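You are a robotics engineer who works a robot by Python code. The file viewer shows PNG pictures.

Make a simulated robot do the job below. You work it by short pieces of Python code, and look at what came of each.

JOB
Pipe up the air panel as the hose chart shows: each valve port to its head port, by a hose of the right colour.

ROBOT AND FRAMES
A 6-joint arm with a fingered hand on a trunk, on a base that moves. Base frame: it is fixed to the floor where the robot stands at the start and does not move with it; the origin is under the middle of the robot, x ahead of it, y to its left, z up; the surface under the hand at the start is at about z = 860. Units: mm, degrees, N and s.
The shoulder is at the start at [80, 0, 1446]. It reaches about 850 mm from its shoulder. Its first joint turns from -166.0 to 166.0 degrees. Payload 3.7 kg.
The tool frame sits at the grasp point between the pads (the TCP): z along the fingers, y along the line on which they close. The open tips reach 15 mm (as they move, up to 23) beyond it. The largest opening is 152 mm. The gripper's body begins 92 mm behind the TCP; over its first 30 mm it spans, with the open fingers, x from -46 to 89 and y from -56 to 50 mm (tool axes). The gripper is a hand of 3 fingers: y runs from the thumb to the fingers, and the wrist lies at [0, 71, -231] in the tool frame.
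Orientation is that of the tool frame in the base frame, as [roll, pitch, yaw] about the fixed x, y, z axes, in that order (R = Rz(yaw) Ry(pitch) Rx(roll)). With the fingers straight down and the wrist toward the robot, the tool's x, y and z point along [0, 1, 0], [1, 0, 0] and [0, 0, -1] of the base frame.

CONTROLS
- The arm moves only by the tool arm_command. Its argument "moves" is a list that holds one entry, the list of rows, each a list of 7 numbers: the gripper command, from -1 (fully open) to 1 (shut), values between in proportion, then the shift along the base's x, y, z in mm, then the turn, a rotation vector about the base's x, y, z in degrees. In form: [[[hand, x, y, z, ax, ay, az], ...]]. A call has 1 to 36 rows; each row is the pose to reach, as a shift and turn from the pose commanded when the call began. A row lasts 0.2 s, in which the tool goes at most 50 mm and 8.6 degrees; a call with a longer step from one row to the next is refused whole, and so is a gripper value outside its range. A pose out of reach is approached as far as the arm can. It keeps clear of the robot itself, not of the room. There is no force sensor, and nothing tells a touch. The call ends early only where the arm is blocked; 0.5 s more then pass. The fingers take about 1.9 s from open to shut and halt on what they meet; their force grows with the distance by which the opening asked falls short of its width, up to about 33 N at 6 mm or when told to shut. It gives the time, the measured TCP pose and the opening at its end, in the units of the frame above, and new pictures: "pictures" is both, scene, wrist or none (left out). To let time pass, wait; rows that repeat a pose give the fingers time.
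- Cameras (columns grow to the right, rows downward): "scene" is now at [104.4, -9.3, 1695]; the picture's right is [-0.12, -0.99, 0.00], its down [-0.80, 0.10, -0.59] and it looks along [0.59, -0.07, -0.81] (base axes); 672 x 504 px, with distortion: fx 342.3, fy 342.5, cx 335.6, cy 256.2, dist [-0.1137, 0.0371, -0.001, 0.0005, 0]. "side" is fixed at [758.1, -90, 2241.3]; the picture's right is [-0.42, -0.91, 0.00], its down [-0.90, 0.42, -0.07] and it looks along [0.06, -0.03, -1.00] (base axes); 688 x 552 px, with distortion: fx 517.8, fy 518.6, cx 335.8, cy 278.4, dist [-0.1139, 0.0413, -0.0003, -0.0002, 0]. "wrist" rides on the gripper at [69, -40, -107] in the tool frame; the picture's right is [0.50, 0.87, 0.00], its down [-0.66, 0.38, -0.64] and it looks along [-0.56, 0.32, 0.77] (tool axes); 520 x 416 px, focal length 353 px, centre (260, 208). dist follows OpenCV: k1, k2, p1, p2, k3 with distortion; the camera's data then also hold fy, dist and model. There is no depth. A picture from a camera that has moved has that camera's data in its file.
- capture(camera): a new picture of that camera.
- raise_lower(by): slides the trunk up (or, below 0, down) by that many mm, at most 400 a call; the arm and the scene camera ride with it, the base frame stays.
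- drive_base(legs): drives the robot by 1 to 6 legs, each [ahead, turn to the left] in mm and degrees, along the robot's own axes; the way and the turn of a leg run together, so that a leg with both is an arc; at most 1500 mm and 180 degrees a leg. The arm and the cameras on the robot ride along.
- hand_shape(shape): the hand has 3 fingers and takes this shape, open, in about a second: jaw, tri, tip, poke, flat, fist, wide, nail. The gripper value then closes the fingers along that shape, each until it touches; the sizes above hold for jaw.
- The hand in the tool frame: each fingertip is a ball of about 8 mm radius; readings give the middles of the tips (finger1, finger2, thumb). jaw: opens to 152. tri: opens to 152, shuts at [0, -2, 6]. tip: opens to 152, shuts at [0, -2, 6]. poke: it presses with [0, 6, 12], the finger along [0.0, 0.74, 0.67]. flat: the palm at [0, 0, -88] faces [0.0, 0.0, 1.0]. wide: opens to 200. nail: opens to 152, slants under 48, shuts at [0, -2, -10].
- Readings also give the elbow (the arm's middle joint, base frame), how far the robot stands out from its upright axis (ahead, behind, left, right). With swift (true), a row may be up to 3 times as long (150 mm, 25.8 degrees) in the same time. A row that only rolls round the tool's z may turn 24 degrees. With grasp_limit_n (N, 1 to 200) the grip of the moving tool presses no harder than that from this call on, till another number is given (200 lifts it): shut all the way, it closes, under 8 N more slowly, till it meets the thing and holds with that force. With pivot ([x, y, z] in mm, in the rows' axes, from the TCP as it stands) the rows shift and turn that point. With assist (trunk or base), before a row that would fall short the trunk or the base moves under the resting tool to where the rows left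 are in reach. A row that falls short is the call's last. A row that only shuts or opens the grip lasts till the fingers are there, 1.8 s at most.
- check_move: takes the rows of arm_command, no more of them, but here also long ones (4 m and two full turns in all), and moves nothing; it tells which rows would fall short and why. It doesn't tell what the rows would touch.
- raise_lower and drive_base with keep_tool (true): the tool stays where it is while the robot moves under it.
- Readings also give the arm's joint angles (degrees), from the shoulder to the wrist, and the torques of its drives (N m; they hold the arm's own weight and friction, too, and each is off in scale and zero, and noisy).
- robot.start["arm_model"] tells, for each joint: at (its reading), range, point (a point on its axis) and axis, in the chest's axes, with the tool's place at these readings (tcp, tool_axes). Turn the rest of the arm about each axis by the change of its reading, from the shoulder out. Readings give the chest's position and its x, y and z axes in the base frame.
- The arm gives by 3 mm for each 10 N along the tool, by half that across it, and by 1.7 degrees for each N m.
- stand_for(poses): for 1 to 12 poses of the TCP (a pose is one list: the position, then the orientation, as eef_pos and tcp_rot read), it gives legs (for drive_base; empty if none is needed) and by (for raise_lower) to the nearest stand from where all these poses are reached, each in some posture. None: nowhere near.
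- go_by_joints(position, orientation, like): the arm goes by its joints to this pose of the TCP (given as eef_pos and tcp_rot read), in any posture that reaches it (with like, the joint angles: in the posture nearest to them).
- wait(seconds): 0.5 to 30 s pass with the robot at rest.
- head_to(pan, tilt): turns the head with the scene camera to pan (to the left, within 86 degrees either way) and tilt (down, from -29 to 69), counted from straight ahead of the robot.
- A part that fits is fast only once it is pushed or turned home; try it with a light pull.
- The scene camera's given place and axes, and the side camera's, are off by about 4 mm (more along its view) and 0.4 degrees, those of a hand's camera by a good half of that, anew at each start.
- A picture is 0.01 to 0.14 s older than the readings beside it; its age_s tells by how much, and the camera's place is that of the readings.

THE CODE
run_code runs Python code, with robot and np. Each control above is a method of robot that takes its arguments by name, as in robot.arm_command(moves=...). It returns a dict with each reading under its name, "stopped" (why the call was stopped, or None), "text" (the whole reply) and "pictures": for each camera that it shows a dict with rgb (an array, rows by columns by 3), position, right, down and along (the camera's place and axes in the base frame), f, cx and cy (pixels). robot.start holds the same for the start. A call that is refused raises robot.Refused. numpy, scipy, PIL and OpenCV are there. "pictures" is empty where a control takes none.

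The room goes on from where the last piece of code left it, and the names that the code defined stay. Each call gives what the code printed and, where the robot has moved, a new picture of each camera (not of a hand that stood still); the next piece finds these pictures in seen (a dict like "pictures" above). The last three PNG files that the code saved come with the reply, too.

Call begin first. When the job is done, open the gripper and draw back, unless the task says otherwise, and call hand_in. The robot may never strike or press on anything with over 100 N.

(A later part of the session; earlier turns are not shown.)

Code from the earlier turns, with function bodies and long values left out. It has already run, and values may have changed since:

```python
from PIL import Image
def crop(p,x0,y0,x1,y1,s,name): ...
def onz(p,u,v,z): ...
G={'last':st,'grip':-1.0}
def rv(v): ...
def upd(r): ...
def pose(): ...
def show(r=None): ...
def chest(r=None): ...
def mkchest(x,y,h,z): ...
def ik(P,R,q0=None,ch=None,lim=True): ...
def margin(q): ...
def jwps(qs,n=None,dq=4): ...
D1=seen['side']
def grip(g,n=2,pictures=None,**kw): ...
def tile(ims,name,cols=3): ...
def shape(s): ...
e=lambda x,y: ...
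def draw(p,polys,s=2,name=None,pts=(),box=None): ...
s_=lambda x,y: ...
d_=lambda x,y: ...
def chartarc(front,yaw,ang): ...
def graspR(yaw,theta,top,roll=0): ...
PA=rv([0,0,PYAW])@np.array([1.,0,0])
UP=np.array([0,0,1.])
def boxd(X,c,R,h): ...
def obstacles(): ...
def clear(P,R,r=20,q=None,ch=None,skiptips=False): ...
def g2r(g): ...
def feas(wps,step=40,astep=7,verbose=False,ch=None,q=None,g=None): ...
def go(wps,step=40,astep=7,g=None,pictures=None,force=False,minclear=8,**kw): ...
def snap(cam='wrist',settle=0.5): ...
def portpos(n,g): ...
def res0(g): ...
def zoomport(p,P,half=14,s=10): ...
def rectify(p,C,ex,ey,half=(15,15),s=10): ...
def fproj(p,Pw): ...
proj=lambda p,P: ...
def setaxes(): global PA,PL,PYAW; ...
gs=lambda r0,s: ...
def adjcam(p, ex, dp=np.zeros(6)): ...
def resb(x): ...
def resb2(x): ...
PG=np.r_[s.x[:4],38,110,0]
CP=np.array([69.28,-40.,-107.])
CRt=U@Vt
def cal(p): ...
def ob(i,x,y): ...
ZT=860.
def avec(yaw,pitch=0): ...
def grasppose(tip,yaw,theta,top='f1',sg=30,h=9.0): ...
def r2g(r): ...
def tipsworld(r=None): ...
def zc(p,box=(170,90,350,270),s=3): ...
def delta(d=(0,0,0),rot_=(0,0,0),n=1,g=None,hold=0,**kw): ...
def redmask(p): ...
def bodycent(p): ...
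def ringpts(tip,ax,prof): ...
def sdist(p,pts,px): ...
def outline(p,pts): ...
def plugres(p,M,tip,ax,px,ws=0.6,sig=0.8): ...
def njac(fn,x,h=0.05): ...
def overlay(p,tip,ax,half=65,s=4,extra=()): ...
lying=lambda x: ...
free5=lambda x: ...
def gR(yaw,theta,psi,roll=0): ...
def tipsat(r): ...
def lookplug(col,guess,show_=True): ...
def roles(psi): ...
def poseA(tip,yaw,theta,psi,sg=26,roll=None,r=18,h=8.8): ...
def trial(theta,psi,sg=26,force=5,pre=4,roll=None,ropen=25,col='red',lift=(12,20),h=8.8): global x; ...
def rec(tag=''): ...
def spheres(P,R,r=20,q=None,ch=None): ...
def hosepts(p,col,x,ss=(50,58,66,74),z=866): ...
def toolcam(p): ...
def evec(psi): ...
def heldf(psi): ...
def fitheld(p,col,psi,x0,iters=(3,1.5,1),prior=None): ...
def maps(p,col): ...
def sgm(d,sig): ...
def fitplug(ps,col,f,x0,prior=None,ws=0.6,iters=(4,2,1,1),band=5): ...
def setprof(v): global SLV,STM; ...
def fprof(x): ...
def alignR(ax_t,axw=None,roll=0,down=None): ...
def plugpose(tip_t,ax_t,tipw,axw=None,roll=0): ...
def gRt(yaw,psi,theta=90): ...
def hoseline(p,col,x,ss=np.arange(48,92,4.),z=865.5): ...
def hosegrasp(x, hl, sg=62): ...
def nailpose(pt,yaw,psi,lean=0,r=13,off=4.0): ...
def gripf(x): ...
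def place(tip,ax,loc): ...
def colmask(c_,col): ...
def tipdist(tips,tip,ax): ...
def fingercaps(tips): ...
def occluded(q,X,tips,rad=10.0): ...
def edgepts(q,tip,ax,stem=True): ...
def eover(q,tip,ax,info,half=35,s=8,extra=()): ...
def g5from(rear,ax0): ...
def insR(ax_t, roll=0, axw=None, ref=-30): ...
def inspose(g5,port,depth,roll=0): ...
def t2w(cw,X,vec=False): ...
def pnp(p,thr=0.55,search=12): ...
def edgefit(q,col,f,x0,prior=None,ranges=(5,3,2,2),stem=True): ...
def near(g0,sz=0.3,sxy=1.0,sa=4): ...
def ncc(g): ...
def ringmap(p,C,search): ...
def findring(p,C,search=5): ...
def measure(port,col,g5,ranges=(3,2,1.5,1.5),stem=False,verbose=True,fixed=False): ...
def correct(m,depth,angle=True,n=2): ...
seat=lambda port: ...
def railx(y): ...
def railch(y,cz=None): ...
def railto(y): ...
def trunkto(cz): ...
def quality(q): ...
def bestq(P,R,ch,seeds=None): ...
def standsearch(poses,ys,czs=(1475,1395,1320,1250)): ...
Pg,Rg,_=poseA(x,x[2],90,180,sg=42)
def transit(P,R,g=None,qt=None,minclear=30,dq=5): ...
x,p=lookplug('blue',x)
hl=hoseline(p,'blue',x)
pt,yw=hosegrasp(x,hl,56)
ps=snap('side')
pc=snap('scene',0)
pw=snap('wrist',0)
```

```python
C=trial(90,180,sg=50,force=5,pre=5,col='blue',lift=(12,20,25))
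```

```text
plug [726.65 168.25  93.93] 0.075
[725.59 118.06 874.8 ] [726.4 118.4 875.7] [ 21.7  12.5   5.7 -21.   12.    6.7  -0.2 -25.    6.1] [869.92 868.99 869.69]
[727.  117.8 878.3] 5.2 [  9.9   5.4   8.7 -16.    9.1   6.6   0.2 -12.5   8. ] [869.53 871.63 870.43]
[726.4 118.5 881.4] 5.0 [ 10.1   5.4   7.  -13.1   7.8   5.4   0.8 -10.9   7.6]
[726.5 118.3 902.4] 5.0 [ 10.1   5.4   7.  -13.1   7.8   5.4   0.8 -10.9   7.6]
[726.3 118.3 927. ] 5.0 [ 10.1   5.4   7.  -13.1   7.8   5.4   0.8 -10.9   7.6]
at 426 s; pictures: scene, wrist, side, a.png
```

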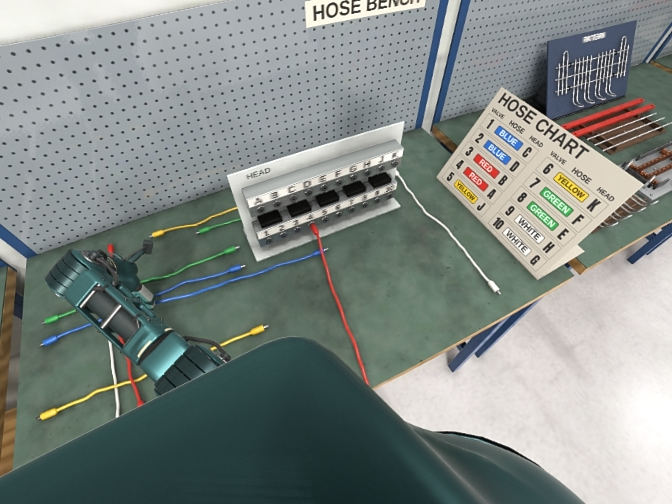

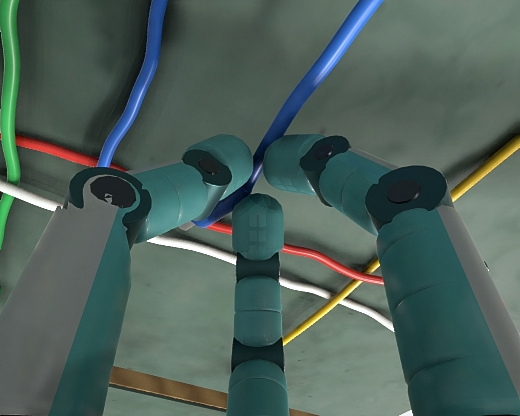

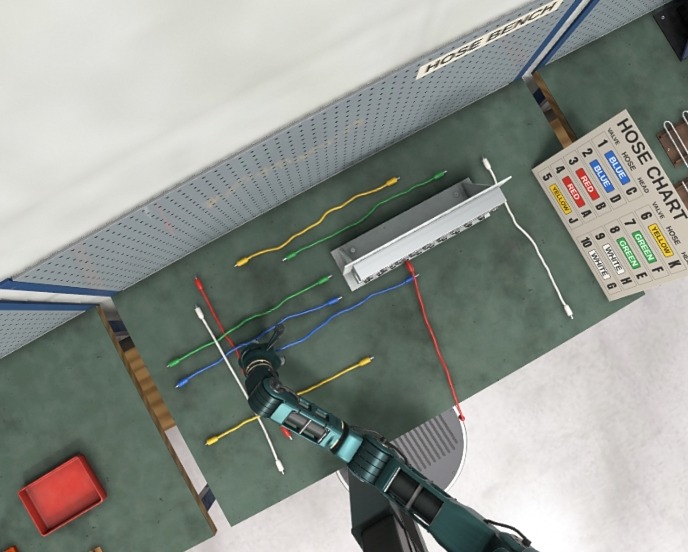

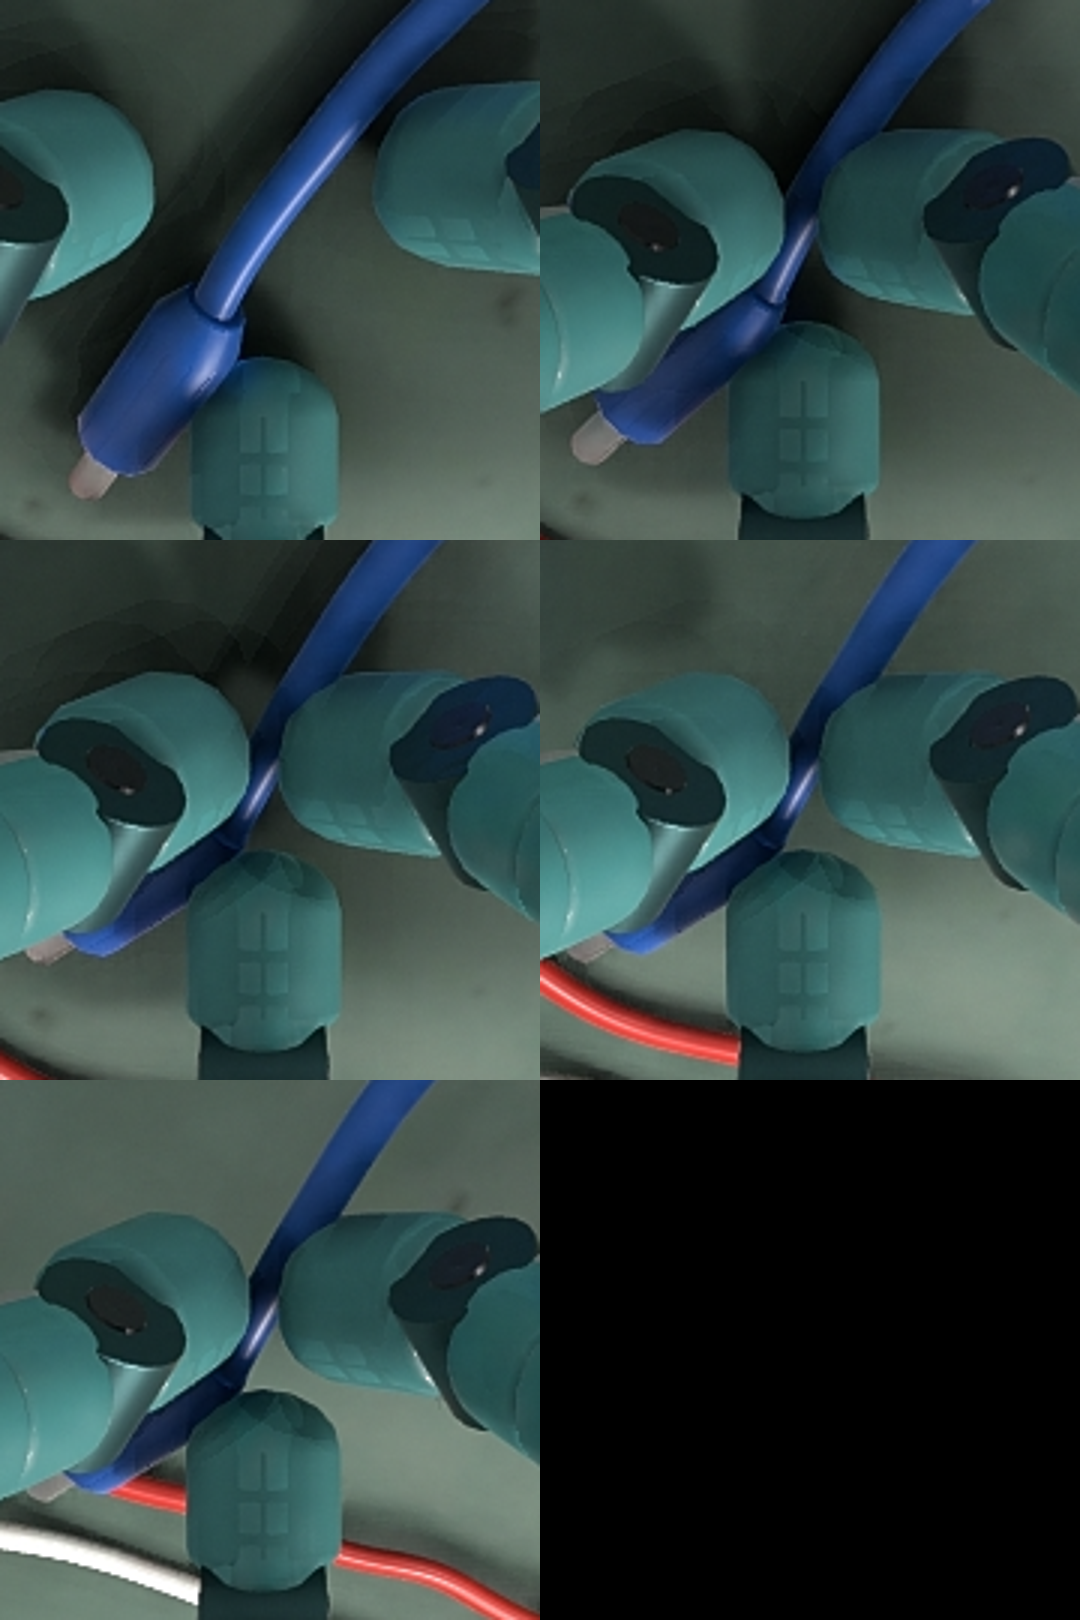

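```python
P,R=pose()
go([(np.r_[P[:2],879.],R)],step=12,minclear=-5)
grip(r2g(25),2)
delta([0,0,35],n=3)
x,p=lookplug('blue',[735,167,105])
Image.fromarray(overlay(p,*lying(x))).save('b.png')
print(hoseline(p,'blue',x))
```

```text
plug [731.44 166.75  91.6 ] 0.084
[[733.18 118.78 865.5 ]
 [733.69 114.79 865.5 ]
 [733.8  110.8  865.5 ]
 [733.81 106.79 865.5 ]
 [733.92 102.8  865.5 ]
 [733.83  98.79 865.5 ]
 [733.85  94.79 865.5 ]
 [733.86  90.79 865.5 ]
 [733.47  86.78 865.5 ]
 [733.08  82.76 865.5 ]
 [732.79  78.76 865.5 ]]
at 430 s; pictures: scene, wrist, side, b.png
```

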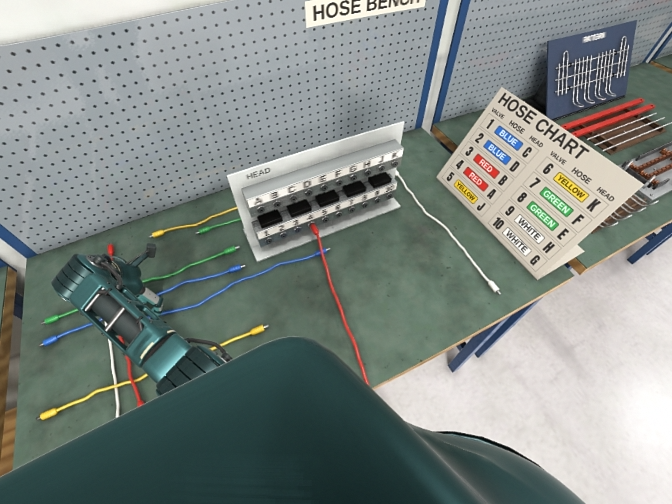

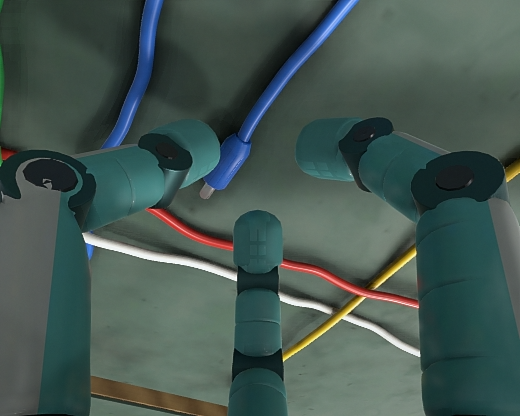

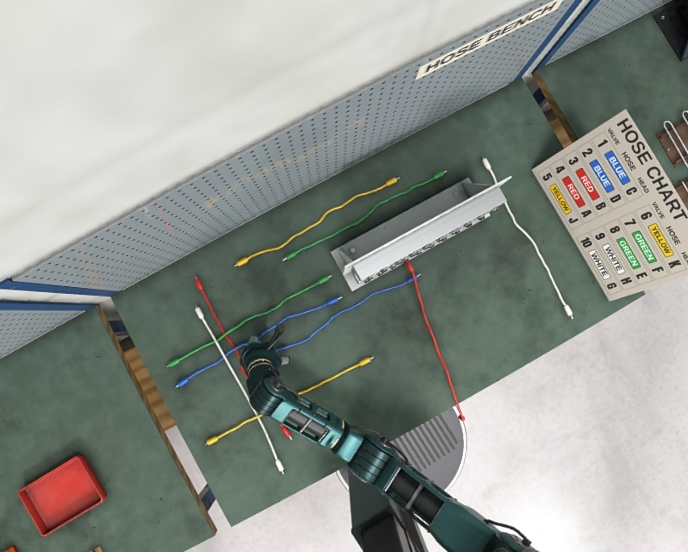

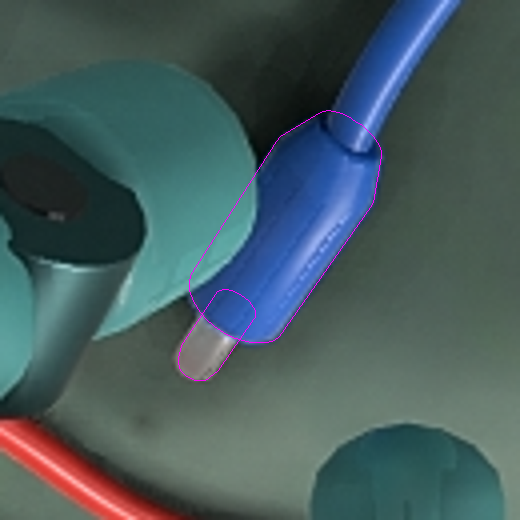

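```python
def hosepinch(col,sg=60,force=5,pre=4,psi=180,lift=(12,20,25),ropen=22):
    global x,C
    Pg,Rg,ro=poseA(x,x[2],90,psi,sg);go([(Pg+[0,0,40],Rg)],g=r2g(34));grip(r2g(34),2,grasp_limit_n=200)
    x,p=lookplug(col,x);hl=hoseline(p,col,x);pt,yw=hosegrasp(x,hl,sg);print('hose',pt,yw)
    Pg,Rg,ro=poseA(pt[:2]+avec(yw)[:2]*sg,yw,90,psi,sg,r=13)
    go([(Pg+[0,0,15],Rg)],g=r2g(ropen),minclear=0);grip(r2g(ropen),2)
    go([(Pg+[0,0,-pre],Rg)],step=6,minclear=-12);C=[];rec('down')
    grip(1,3,grasp_limit_n=force);rec('shut')
    for d in lift: delta([0,0,d],n=4);rec('lift')
    tile([zc(c_,(140,90,350,270),3) for c_ in C],'a.png',2)
hosepinch('blue',60)
```

```text
plug [732.29 166.05  91.34] 0.087
hose [734.22 106.09 865.5 ] 90.88189306061221
down [732.5 106.4 875.2] 28.3 [ 19.1  10.3   5.5 -19.1  10.7   6.1   0.4 -22.4   5.8]
shut [734.7 106.  878. ] 0.3 [  9.7   6.3   7.7  -8.6   5.3   7.1  -0.2 -12.1   8.2]
lift [731.  104.7 883.6] 0.3 [  8.9   4.7   6.7  -8.6   5.3   7.1   0.2 -10.7   8.5]
lift [731.3 105.9 903.5] 0.3 [  8.9   4.7   6.7  -8.6   5.3   7.1   0.2 -10.7   8.5]
lift [731.2 106.3 928.7] 0.3 [  8.2   5.2   7.6  -8.6   5.3   7.1   0.2 -10.7   8.5]
at 442 s; pictures: scene, wrist, side, a.png
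```

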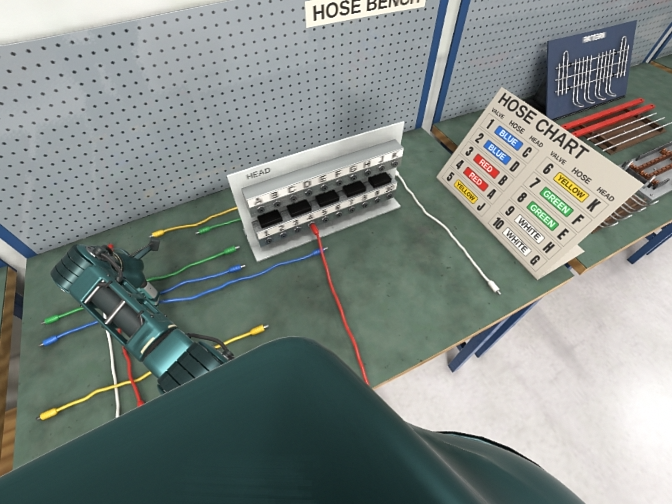

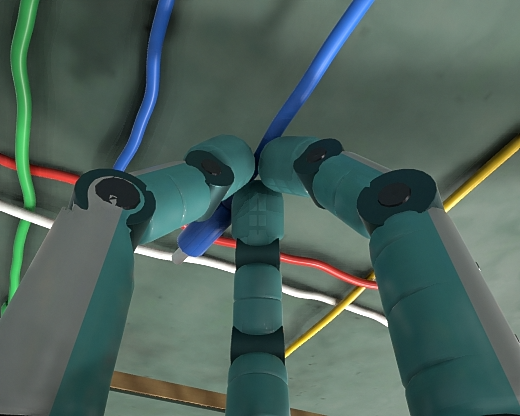

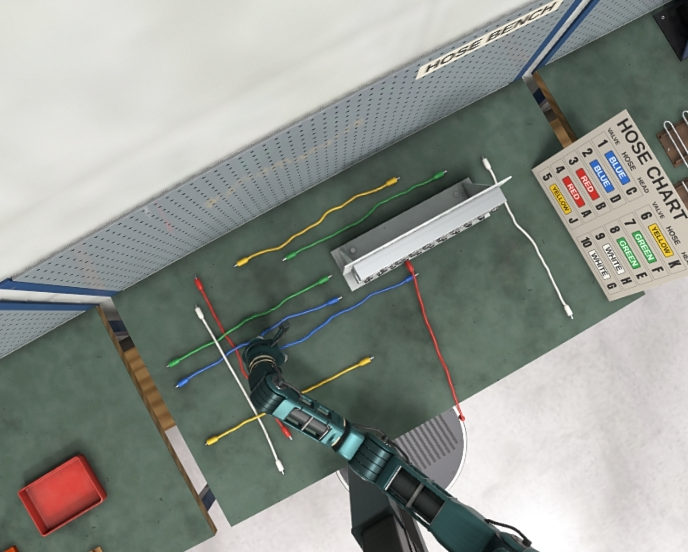

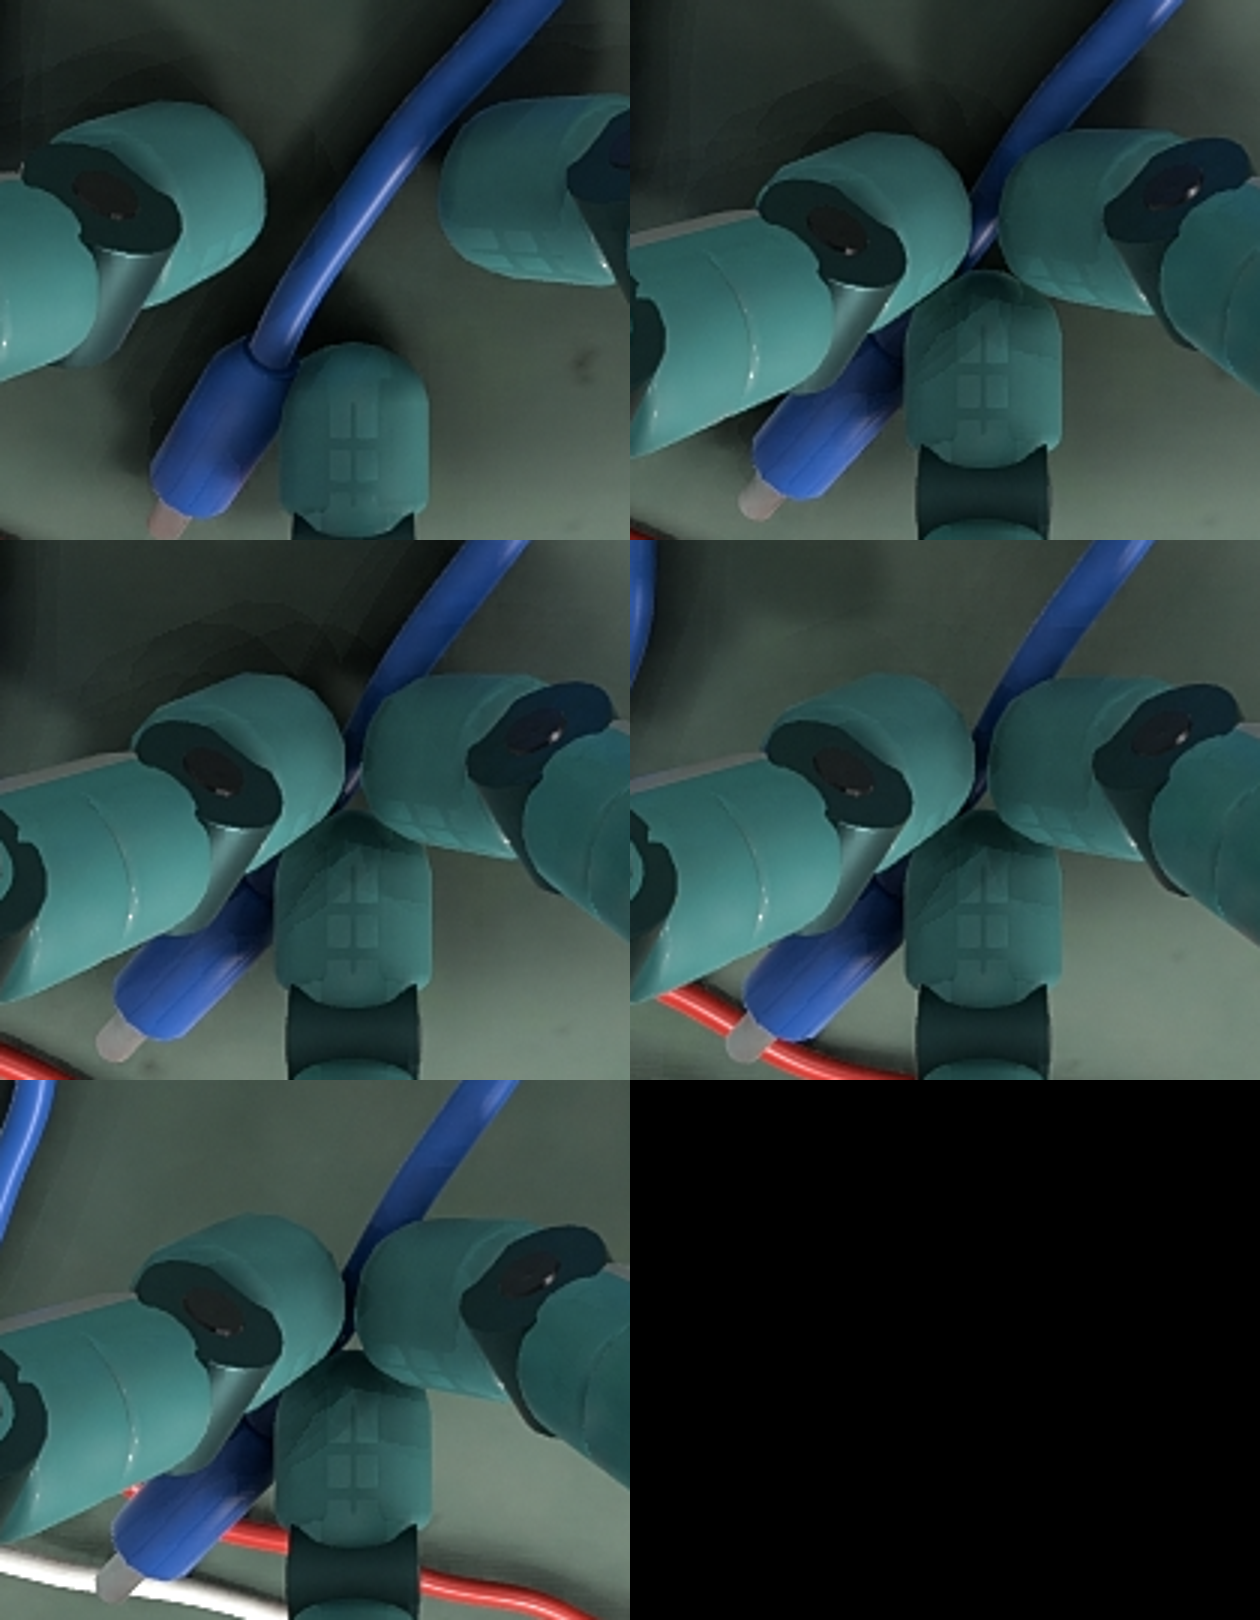

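```python
q=toolcam(C[-1])
g0=None
def held5(x): # joint xyz (tool), azimuth, elevation (toward +z)
    a=np.radians(x[3]);e=np.radians(x[4]);ax=np.array([np.cos(a)*np.cos(e),np.sin(a)*np.cos(e),np.sin(e)]);return np.array(x[:3])+ax*42,ax
h5,rms,_=fitplug(q,'blue',held5,[-18,-3,11,188,0],prior=lambda x:(np.array(x[:3])-[-18,-3,10])/[5,5,3]*0.3);print(h5,rms)
ims=[overlay(q,*held5(h5),half=60,s=4)]
P,R=pose();axw=R@held5(h5)[1];lw=np.cross(UP,axw);lw/=np.linalg.norm(lw)
print(axw)
R2=rv(lw*25)@R
print(feas([(P,R2)]))
go([(P,R2)],astep=5)
C=[];rec('tilt')
tipw=pose()[0]+pose()[1]@held5(h5)[0];print(tipw)
delta([0,0,ZT+3-tipw[2]],n=4);rec('touch')
delta([0,0,-15],n=4);rec('press')
delta([0,0,35],n=4);rec('up')
tile([zc(c_,(140,110,350,290),3) for c_ in C],'a.png',2);tile(ims,'b.png',1)
```

```text
[-23.79  -3.26  16.42 189.94  -6.92] 0.14256595425180713
[0.16 0.98 0.12]
{'margin': 4.7, 'err': 24.2, 'maxjump': 30.0, 'q': array([-121.32,   70.77,    0.  ,    6.67,  -41.18,  -64.15, -137.81]), 'clear': (52.7, 'table', 'f2tip')}
Traceback (most recent call last):
  File "code91", line 12, in <module>
    go([(P,R2)],astep=5)
    ~~^^^^^^^^^^^^^^^^^^
  File "code32", line 48, in go
    raise Exception('infeasible %s'%f)
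Exception: infeasible {'margin': 15.2, 'err': 24.9, 'maxjump': 14.4, 'q': array([-121.32,   66.19,    0.  ,   17.22,  -39.43,  -68.7 , -141.97]), 'clear': (52.7, 'table', 'f2tip')}
at 442 s; pictures: none, as the robot has not moved
```

```python
P,R=pose()
for Pn in ([670,95,930],[650,90,930],[640,70,930]):
    print(feas([(np.array(Pn,float),R),(np.array(Pn,float),R2)]))
Pn=np.array([650,88,930.])
go([(Pn,R)],step=20);go([(Pn,R2)],astep=5)
C=[];rec('tilt')
tipw=pose()[0]+pose()[1]@held5(h5)[0];print(tipw)
delta([0,0,ZT+3-tipw[2]],n=4);rec('touch')
delta([0,0,-12],n=4);rec('press')
delta([0,0,45],n=4);rec('up')
tile([zc(c_,(140,110,350,290),3) for c_ in C],'a.png',2);tile(ims,'b.png',1)
```

```text
{'margin': 20.5, 'err': 0.0, 'maxjump': 12.2, 'q': array([-124.4 ,   51.52,    0.  ,   48.05,  -39.36,  -84.19, -149.38]), 'clear': (54.0, 'table', 'f2tip')}
{'margin': 19.4, 'err': 0.0, 'maxjump': 11.0, 'q': array([-125.43,   46.76,    0.  ,   57.9 ,  -39.43,  -88.76, -151.83]), 'clear': (54.0, 'table', 'f2tip')}
{'margin': 16.5, 'err': 0.0, 'maxjump': 13.5, 'q': array([-124.55,   42.2 ,    0.  ,   67.07,  -39.19,  -91.81, -155.41]), 'clear': (54.0, 'table', 'f2tip')}
tilt [649.9  88.9 931.5] 0.3 [  8.2   5.2   7.6  -8.6   5.3   7.1   0.2 -10.7   8.5]
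[657.85 143.15 893.57]
touch [649.6  87.8 900.2] 0.3 [  8.2   5.2   7.6  -8.6   5.3   7.1   0.2 -10.7   8.5]
press [650.8  88.8 887.6] 0.3 [  8.2   5.2   7.6  -8.6   5.3   7.1   0.2 -10.7   8.5]
up [649.9  88.8 932.4] 0.3 [  8.2   5.2   7.6  -8.6   5.3   7.1   0.2 -10.7   8.5]
at 452 s; pictures: scene, wrist, side, a.png, b.png
```

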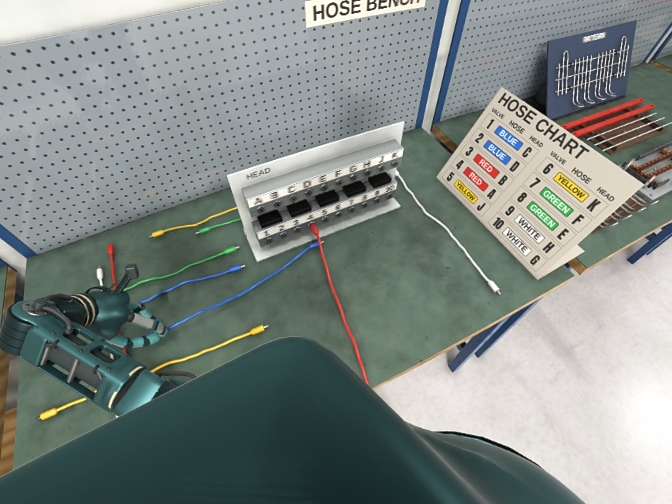

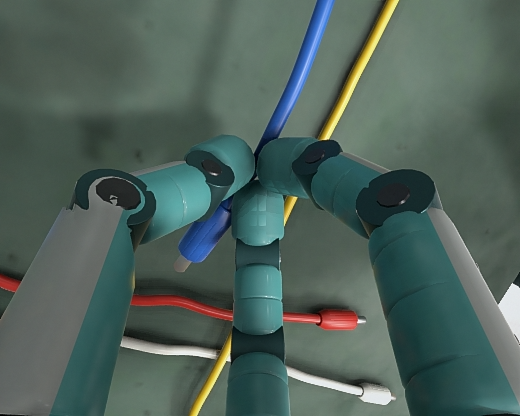

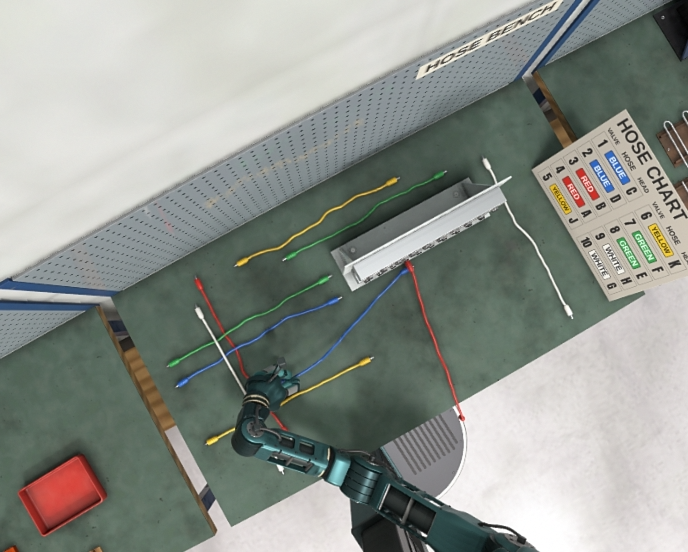

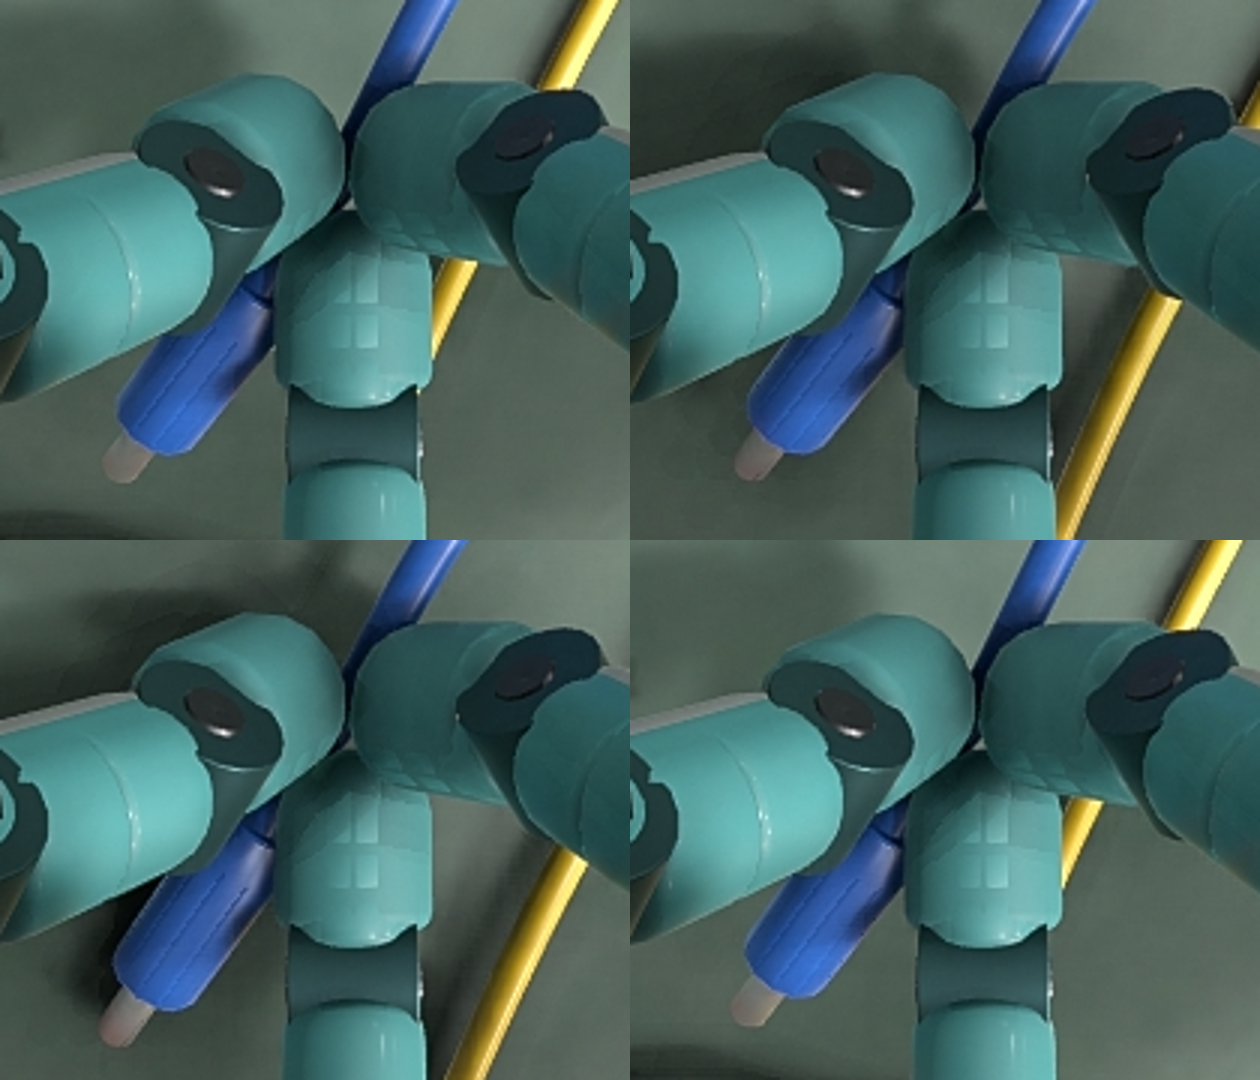

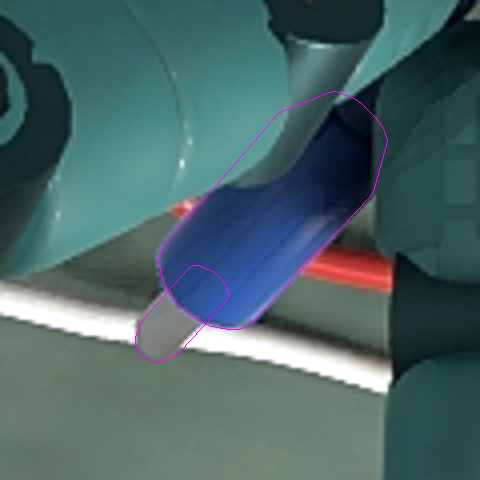

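```python
ps=snap('side',0);pc=snap('scene',0)
tile([zc(ps,(430,385,490,445),8),zc(ps,(380,245,440,305),8),zc(pc,(290,212,350,272),8),zc(pc,(335,340,395,400),8)],'a.png',2)
```

```text
at 452 s; pictures: a.png
```

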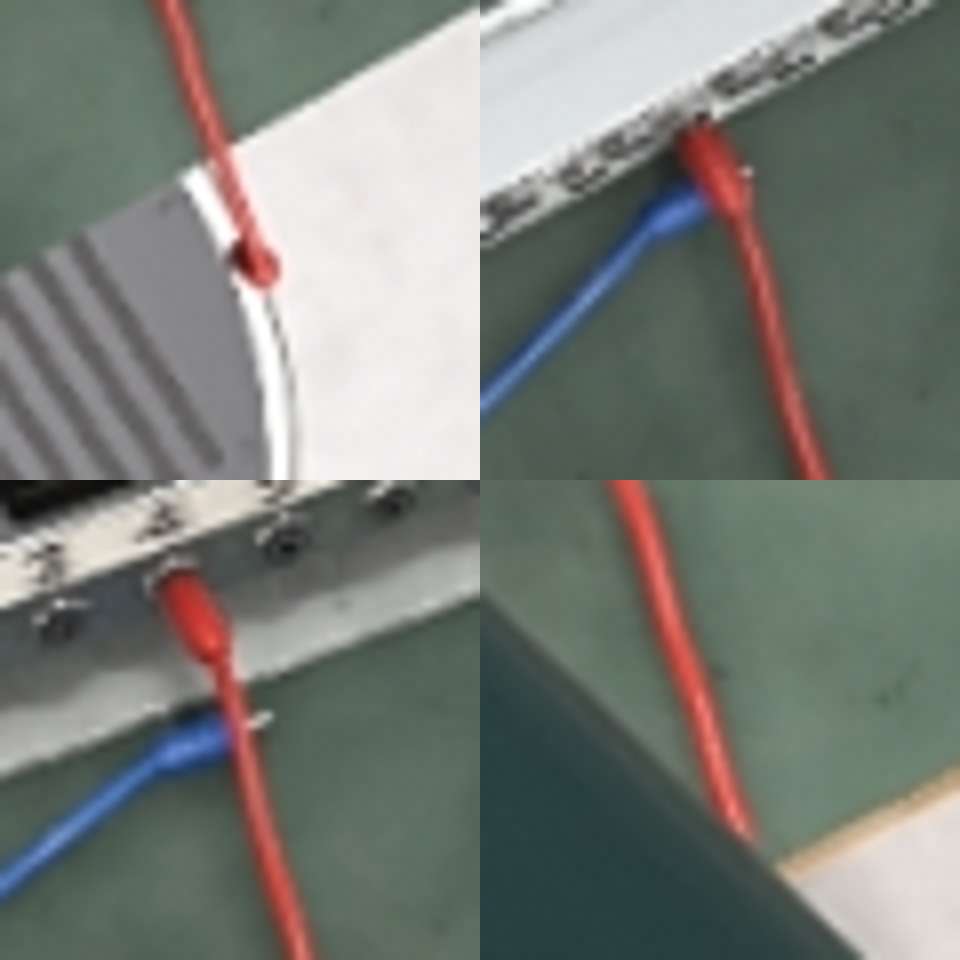

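```python
go([(pose()[0],R)],astep=5)
def setdown(z=879.):
    P,R=pose();go([(np.r_[P[:2],z],R)],step=12,minclear=-5);grip(r2g(25),2);delta([0,0,35],n=3,g=r2g(34));grip(r2g(34),1)
P,R=pose();tp=P+R@held5(h5)[0]
setdown()
x,p=lookplug('blue',[tp[0],tp[1],88]);hl=hoseline(p,'blue',x,ss=np.arange(48,125,4.));print(hl[::3])
pt,yw=hosegrasp(x,hl,100);print(pt,yw)
Image.fromarray(overlay(p,*lying(x),extra=[hl],half=100,s=3)).save('b.png')
Pg,Rg,ro=poseA(pt[:2]+avec(yw)[:2]*100,yw,90,180,100,r=13)
go([(Pg+[0,0,15],Rg)],g=r2g(22),minclear=0);grip(r2g(22),2)
go([(Pg+[0,0,-5],Rg)],step=6,minclear=-12);C=[];rec('down')
grip(1,3,grasp_limit_n=4);rec('shut')
for d in (25,35): delta([0,0,d],n=4);rec('lift')
tile([zc(c_,(100,90,350,340),2) for c_ in C],'a.png',2)
```

```text
plug [652.45 150.57  91.81] 0.08
[[654.37 102.6  865.5 ]
 [655.15  90.62 865.5 ]
 [655.82  78.64 865.5 ]
 [655.8   66.63 865.5 ]
 [655.28  54.61 865.5 ]
 [655.16  42.6  865.5 ]
 [654.94  30.58 865.5 ]]
[655.26  50.61 865.5 ] 88.68969961098567
down [653.1  51.7 876.5] 27.7 [ 18.7  10.9   6.1 -19.   11.    5.6  -0.4 -21.9   5.9]
shut [652.   51.1 877.4] 0.0 [  8.4   5.1   7.9 -10.4   5.7   7.3  -0.3 -10.1   8. ]
lift [651.5  51.2 895. ] 0.0 [ 6.4  4.5  5.8 -9.3  5.3  6.9  0.3 -9.1  7.7]
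lift [651.1  52.8 929.8] 0.0 [ 6.4  4.5  5.8 -9.3  5.3  6.9  0.3 -9.1  7.7]
at 466 s; pictures: scene, wrist, side, b.png, a.png
```

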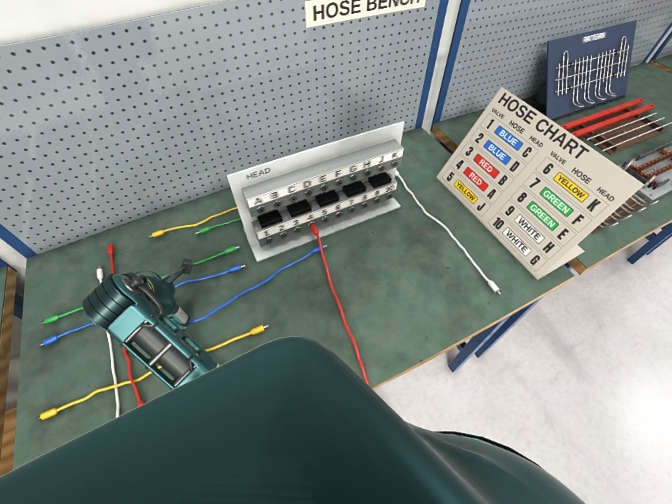

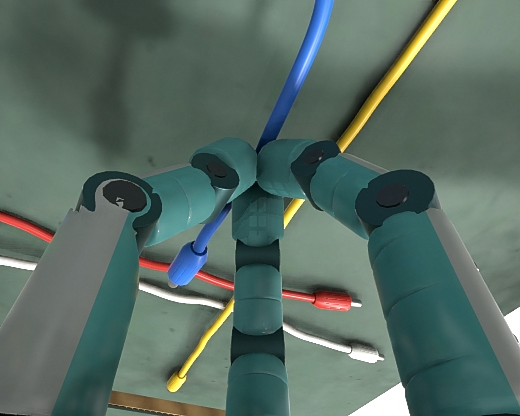

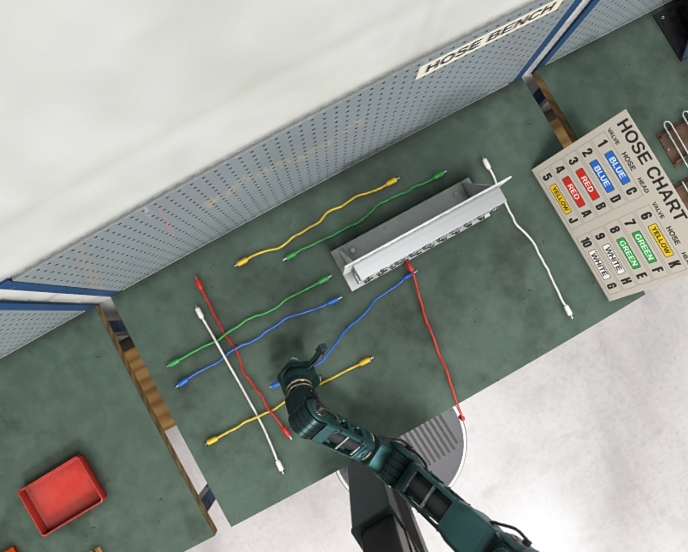

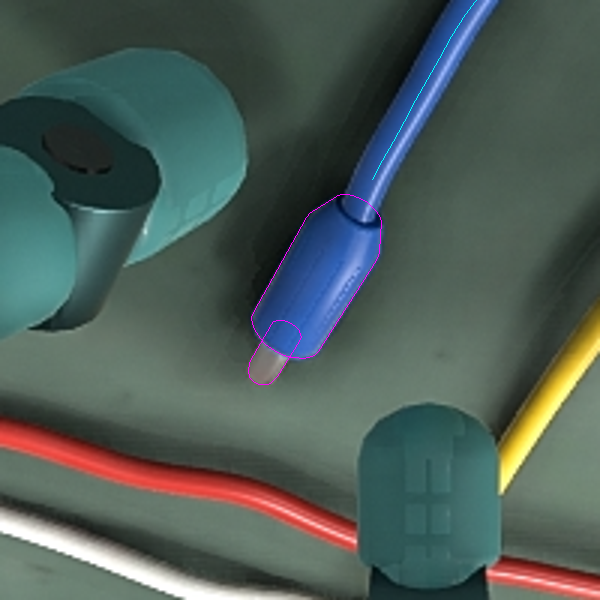

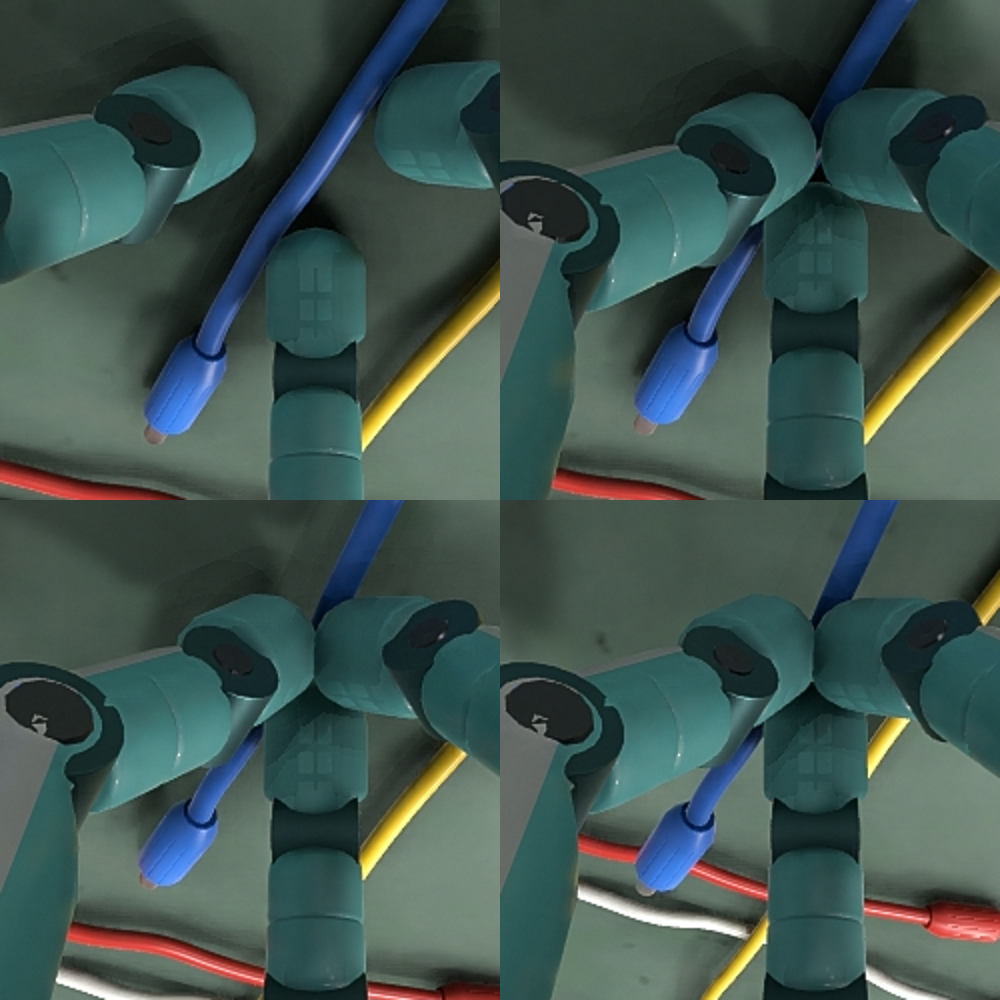

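```python
setdown()
def hosepinch(col,sg=52,theta=75,force=4,pre=4,psi=180,lift=(12,25),ropen=22,look=True):
    global x,C
    if look:
        Pg,Rg,ro=poseA(x,x[2],theta,psi,sg-12);go([(Pg+[0,0,40],Rg)],g=r2g(34));grip(r2g(34),2,grasp_limit_n=200)
        x,p=lookplug(col,x);hl=hoseline(p,col,x);Image.fromarray(overlay(p,*lying(x),extra=[hl],half=80,s=3)).save('b.png')
        pt,yw=hosegrasp(x,hl,max(sg,54));yw=(yw-x[2]+180)%360-180+x[2];pt=pt+avec(yw)*(max(sg,54)-sg);print('hose',pt,yw);G['hp']=(pt,yw)
    pt,yw=G['hp']
    Pg,Rg,ro=poseA(pt[:2]+avec(yw)[:2]*sg,yw,theta,psi,sg,r=13)
    go([(Pg+[0,0,15],Rg)],g=r2g(ropen),minclear=0);grip(r2g(ropen),2)
    go([(Pg+[0,0,-pre],Rg)],step=6,minclear=-12);C=[];rec('down')
    grip(1,3,grasp_limit_n=force);rec('shut')
    for d in lift: delta([0,0,d],n=4);rec('lift')
    tile([zc(c_,(140,90,350,270),3) for c_ in C],'a.png',2)
hosepinch('blue',52,72,pre=2)
```

```text
plug [655.03 148.87  91.61] 0.099
hose [656.93  96.91 865.5 ] 92.33209655793318
down [656.2  93.9 878.8] 28.5 [ 19.4  11.4   5.2 -18.4  11.    6.4  -0.2 -21.9   5.9]
shut [656.2  92.7 879.1] 7.0 [  8.8   4.8   6.8 -15.4   9.3   4.9   0.6  -9.6   6.9]
lift [655.7  94.8 886.3] 4.5 [  8.8   4.8   6.8 -11.7   6.5   3.9  -0.5  -8.    7. ]
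lift [654.7  94.1 910.7] 4.5 [  8.8   4.8   6.8 -11.7   6.5   3.9  -0.5  -8.    7. ]
at 481 s; pictures: scene, wrist, side, b.png, a.png
```

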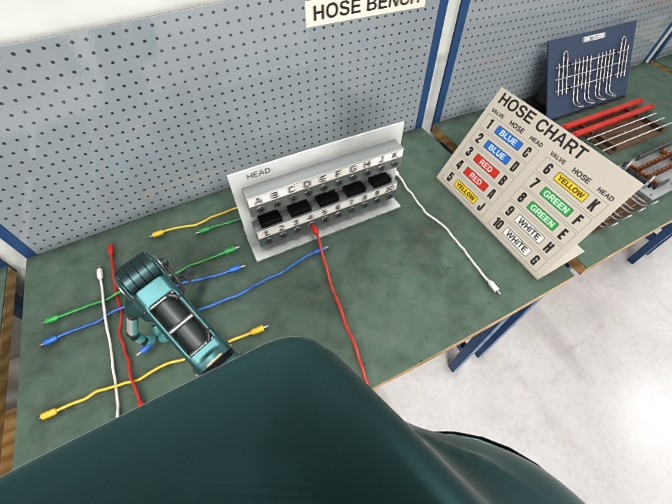

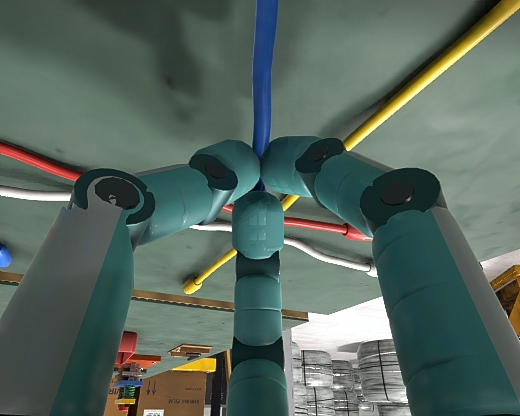

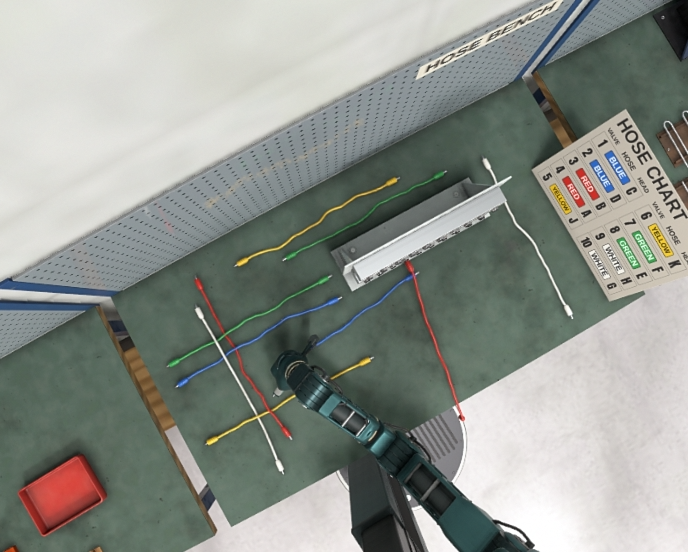

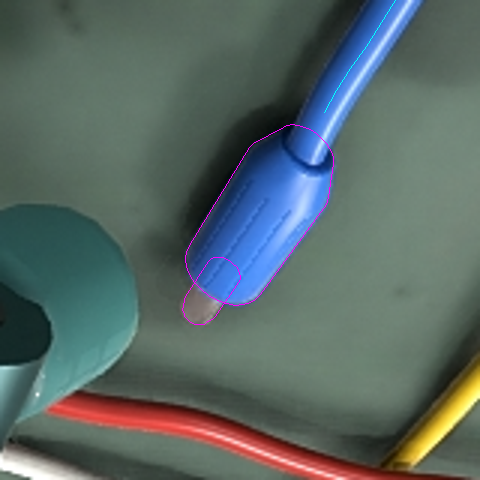

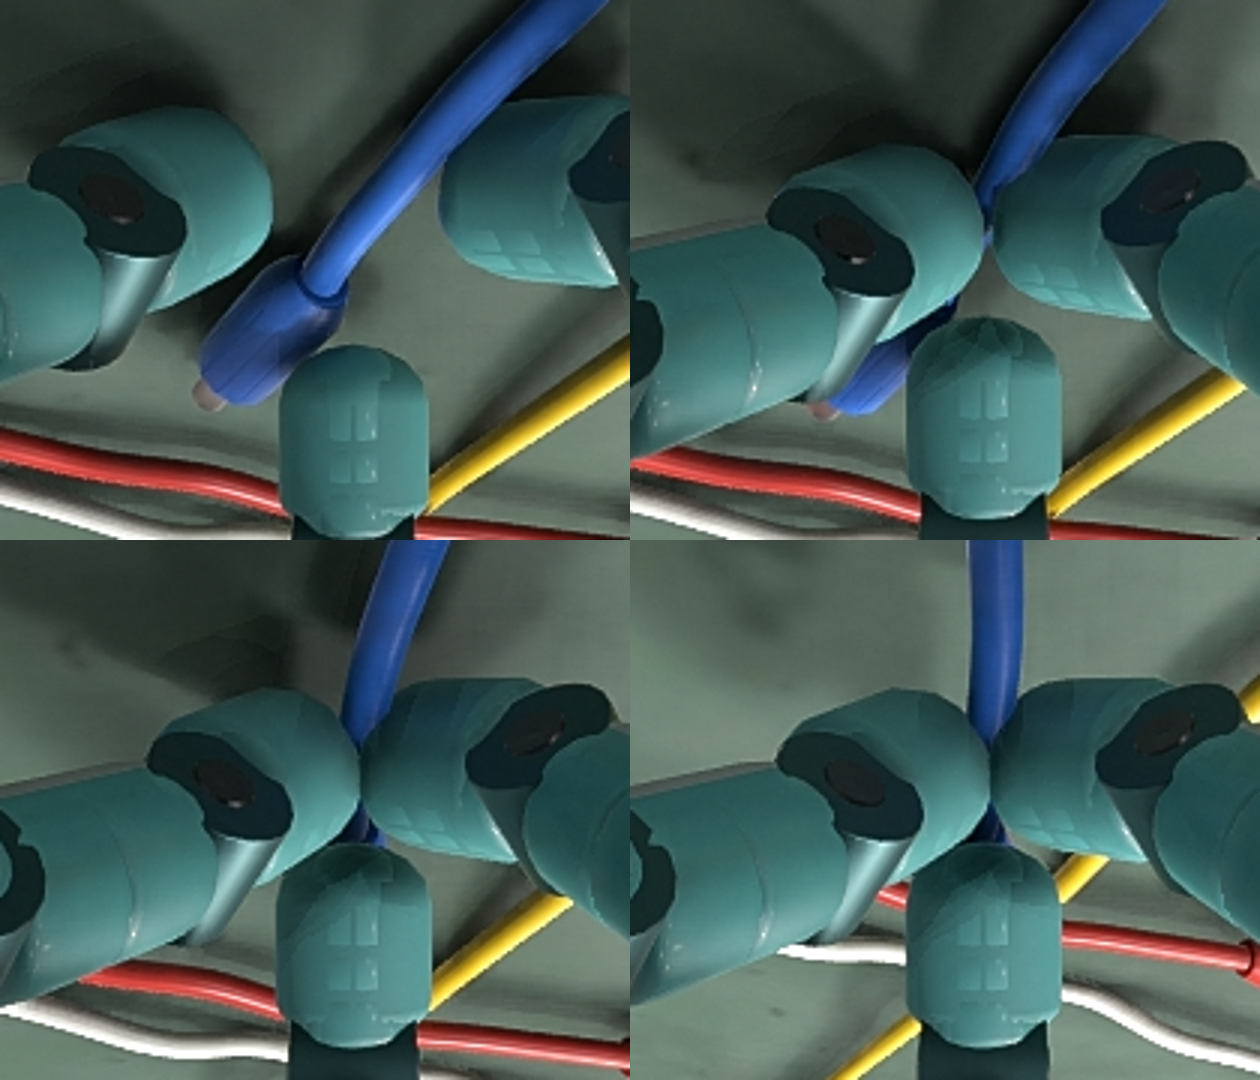

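```python
setdown(880.)
x,p=lookplug('blue',x)
Image.fromarray(overlay(p,*lying(x),half=80,s=3)).save('b.png')
def campose(pos,target,up):
    # tool pose that puts the wrist camera at pos, looking at target, picture-up near `up`
    al=np.array(target,float)-pos;al/=np.linalg.norm(al);dn=-np.array(up,float);dn-=al*(dn@al);dn/=np.linalg.norm(dn);rt=np.cross(dn,al)
    R=np.array([rt,dn,al]).T@CRt.T;return np.array(pos)-R@CP,R
j4=portpos('4',PG)-PA*60
for az in (0,-30,-60,-90):
  for el in (10,25,40):
    d=np.array([np.cos(np.radians(el))*np.cos(np.radians(az)),np.cos(np.radians(el))*np.sin(np.radians(az)),-np.sin(np.radians(el))])
    for upv in (UP,-UP):
        Pv,Rv=campose(j4-d*260,j4,upv);qv=bestq(Pv,Rv,chest())
        if qv is not None: print(az,el,upv[2],Pv.round(),qv.round(),clear(Pv,Rv,34,qv))
```

```text
plug [630.59 146.17 116.24] 0.109
0 10 1.0 [ 614. -314.  951.] [ -42.   15.    0.   36.  125. -114.  -31.] (-85.0, 'table', 'wrist')
0 10 -1.0 [ 612. -314.  936.] [ -68.    8.    0.  125.  -30. -105.  -77.] (52.7, 'table', 'thtip')
0 25 1.0 [ 626. -314.  982.] [-40.   1.   0.  77. 121. -91.  -0.] (-30.1, 'table', 'wrist')
0 40 1.0 [ 646. -314. 1009.] [-40.  -2.   0.  99. 108. -77.  27.] (55.3, 'table', 'wrist')
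-30 10 1.0 [ 631. -252.  951.] [-74.   1.   0.  55. 160. -79. -67.] (-102.8, 'table', 'wrist')
-30 25 1.0 [ 641. -258.  982.] [-76. -10.   0.  88. 160. -45. -53.] (-30.1, 'table', 'wrist')
-30 40 1.0 [ 658. -268. 1009.] [-76. -12.   0. 109. 135. -17. -19.] (55.3, 'table', 'wrist')
-60 25 1.0 [ 682. -217.  982.] [-103.   10.    0.   65. -140.  -59. -122.] (-30.1, 'table', 'wrist')
-60 40 1.0 [ 692. -234. 1009.] [-102.    7.    0.   88. -111.  -45. -144.] (55.3, 'table', 'wrist')
at 485 s; pictures: scene, wrist, side, b.png
```

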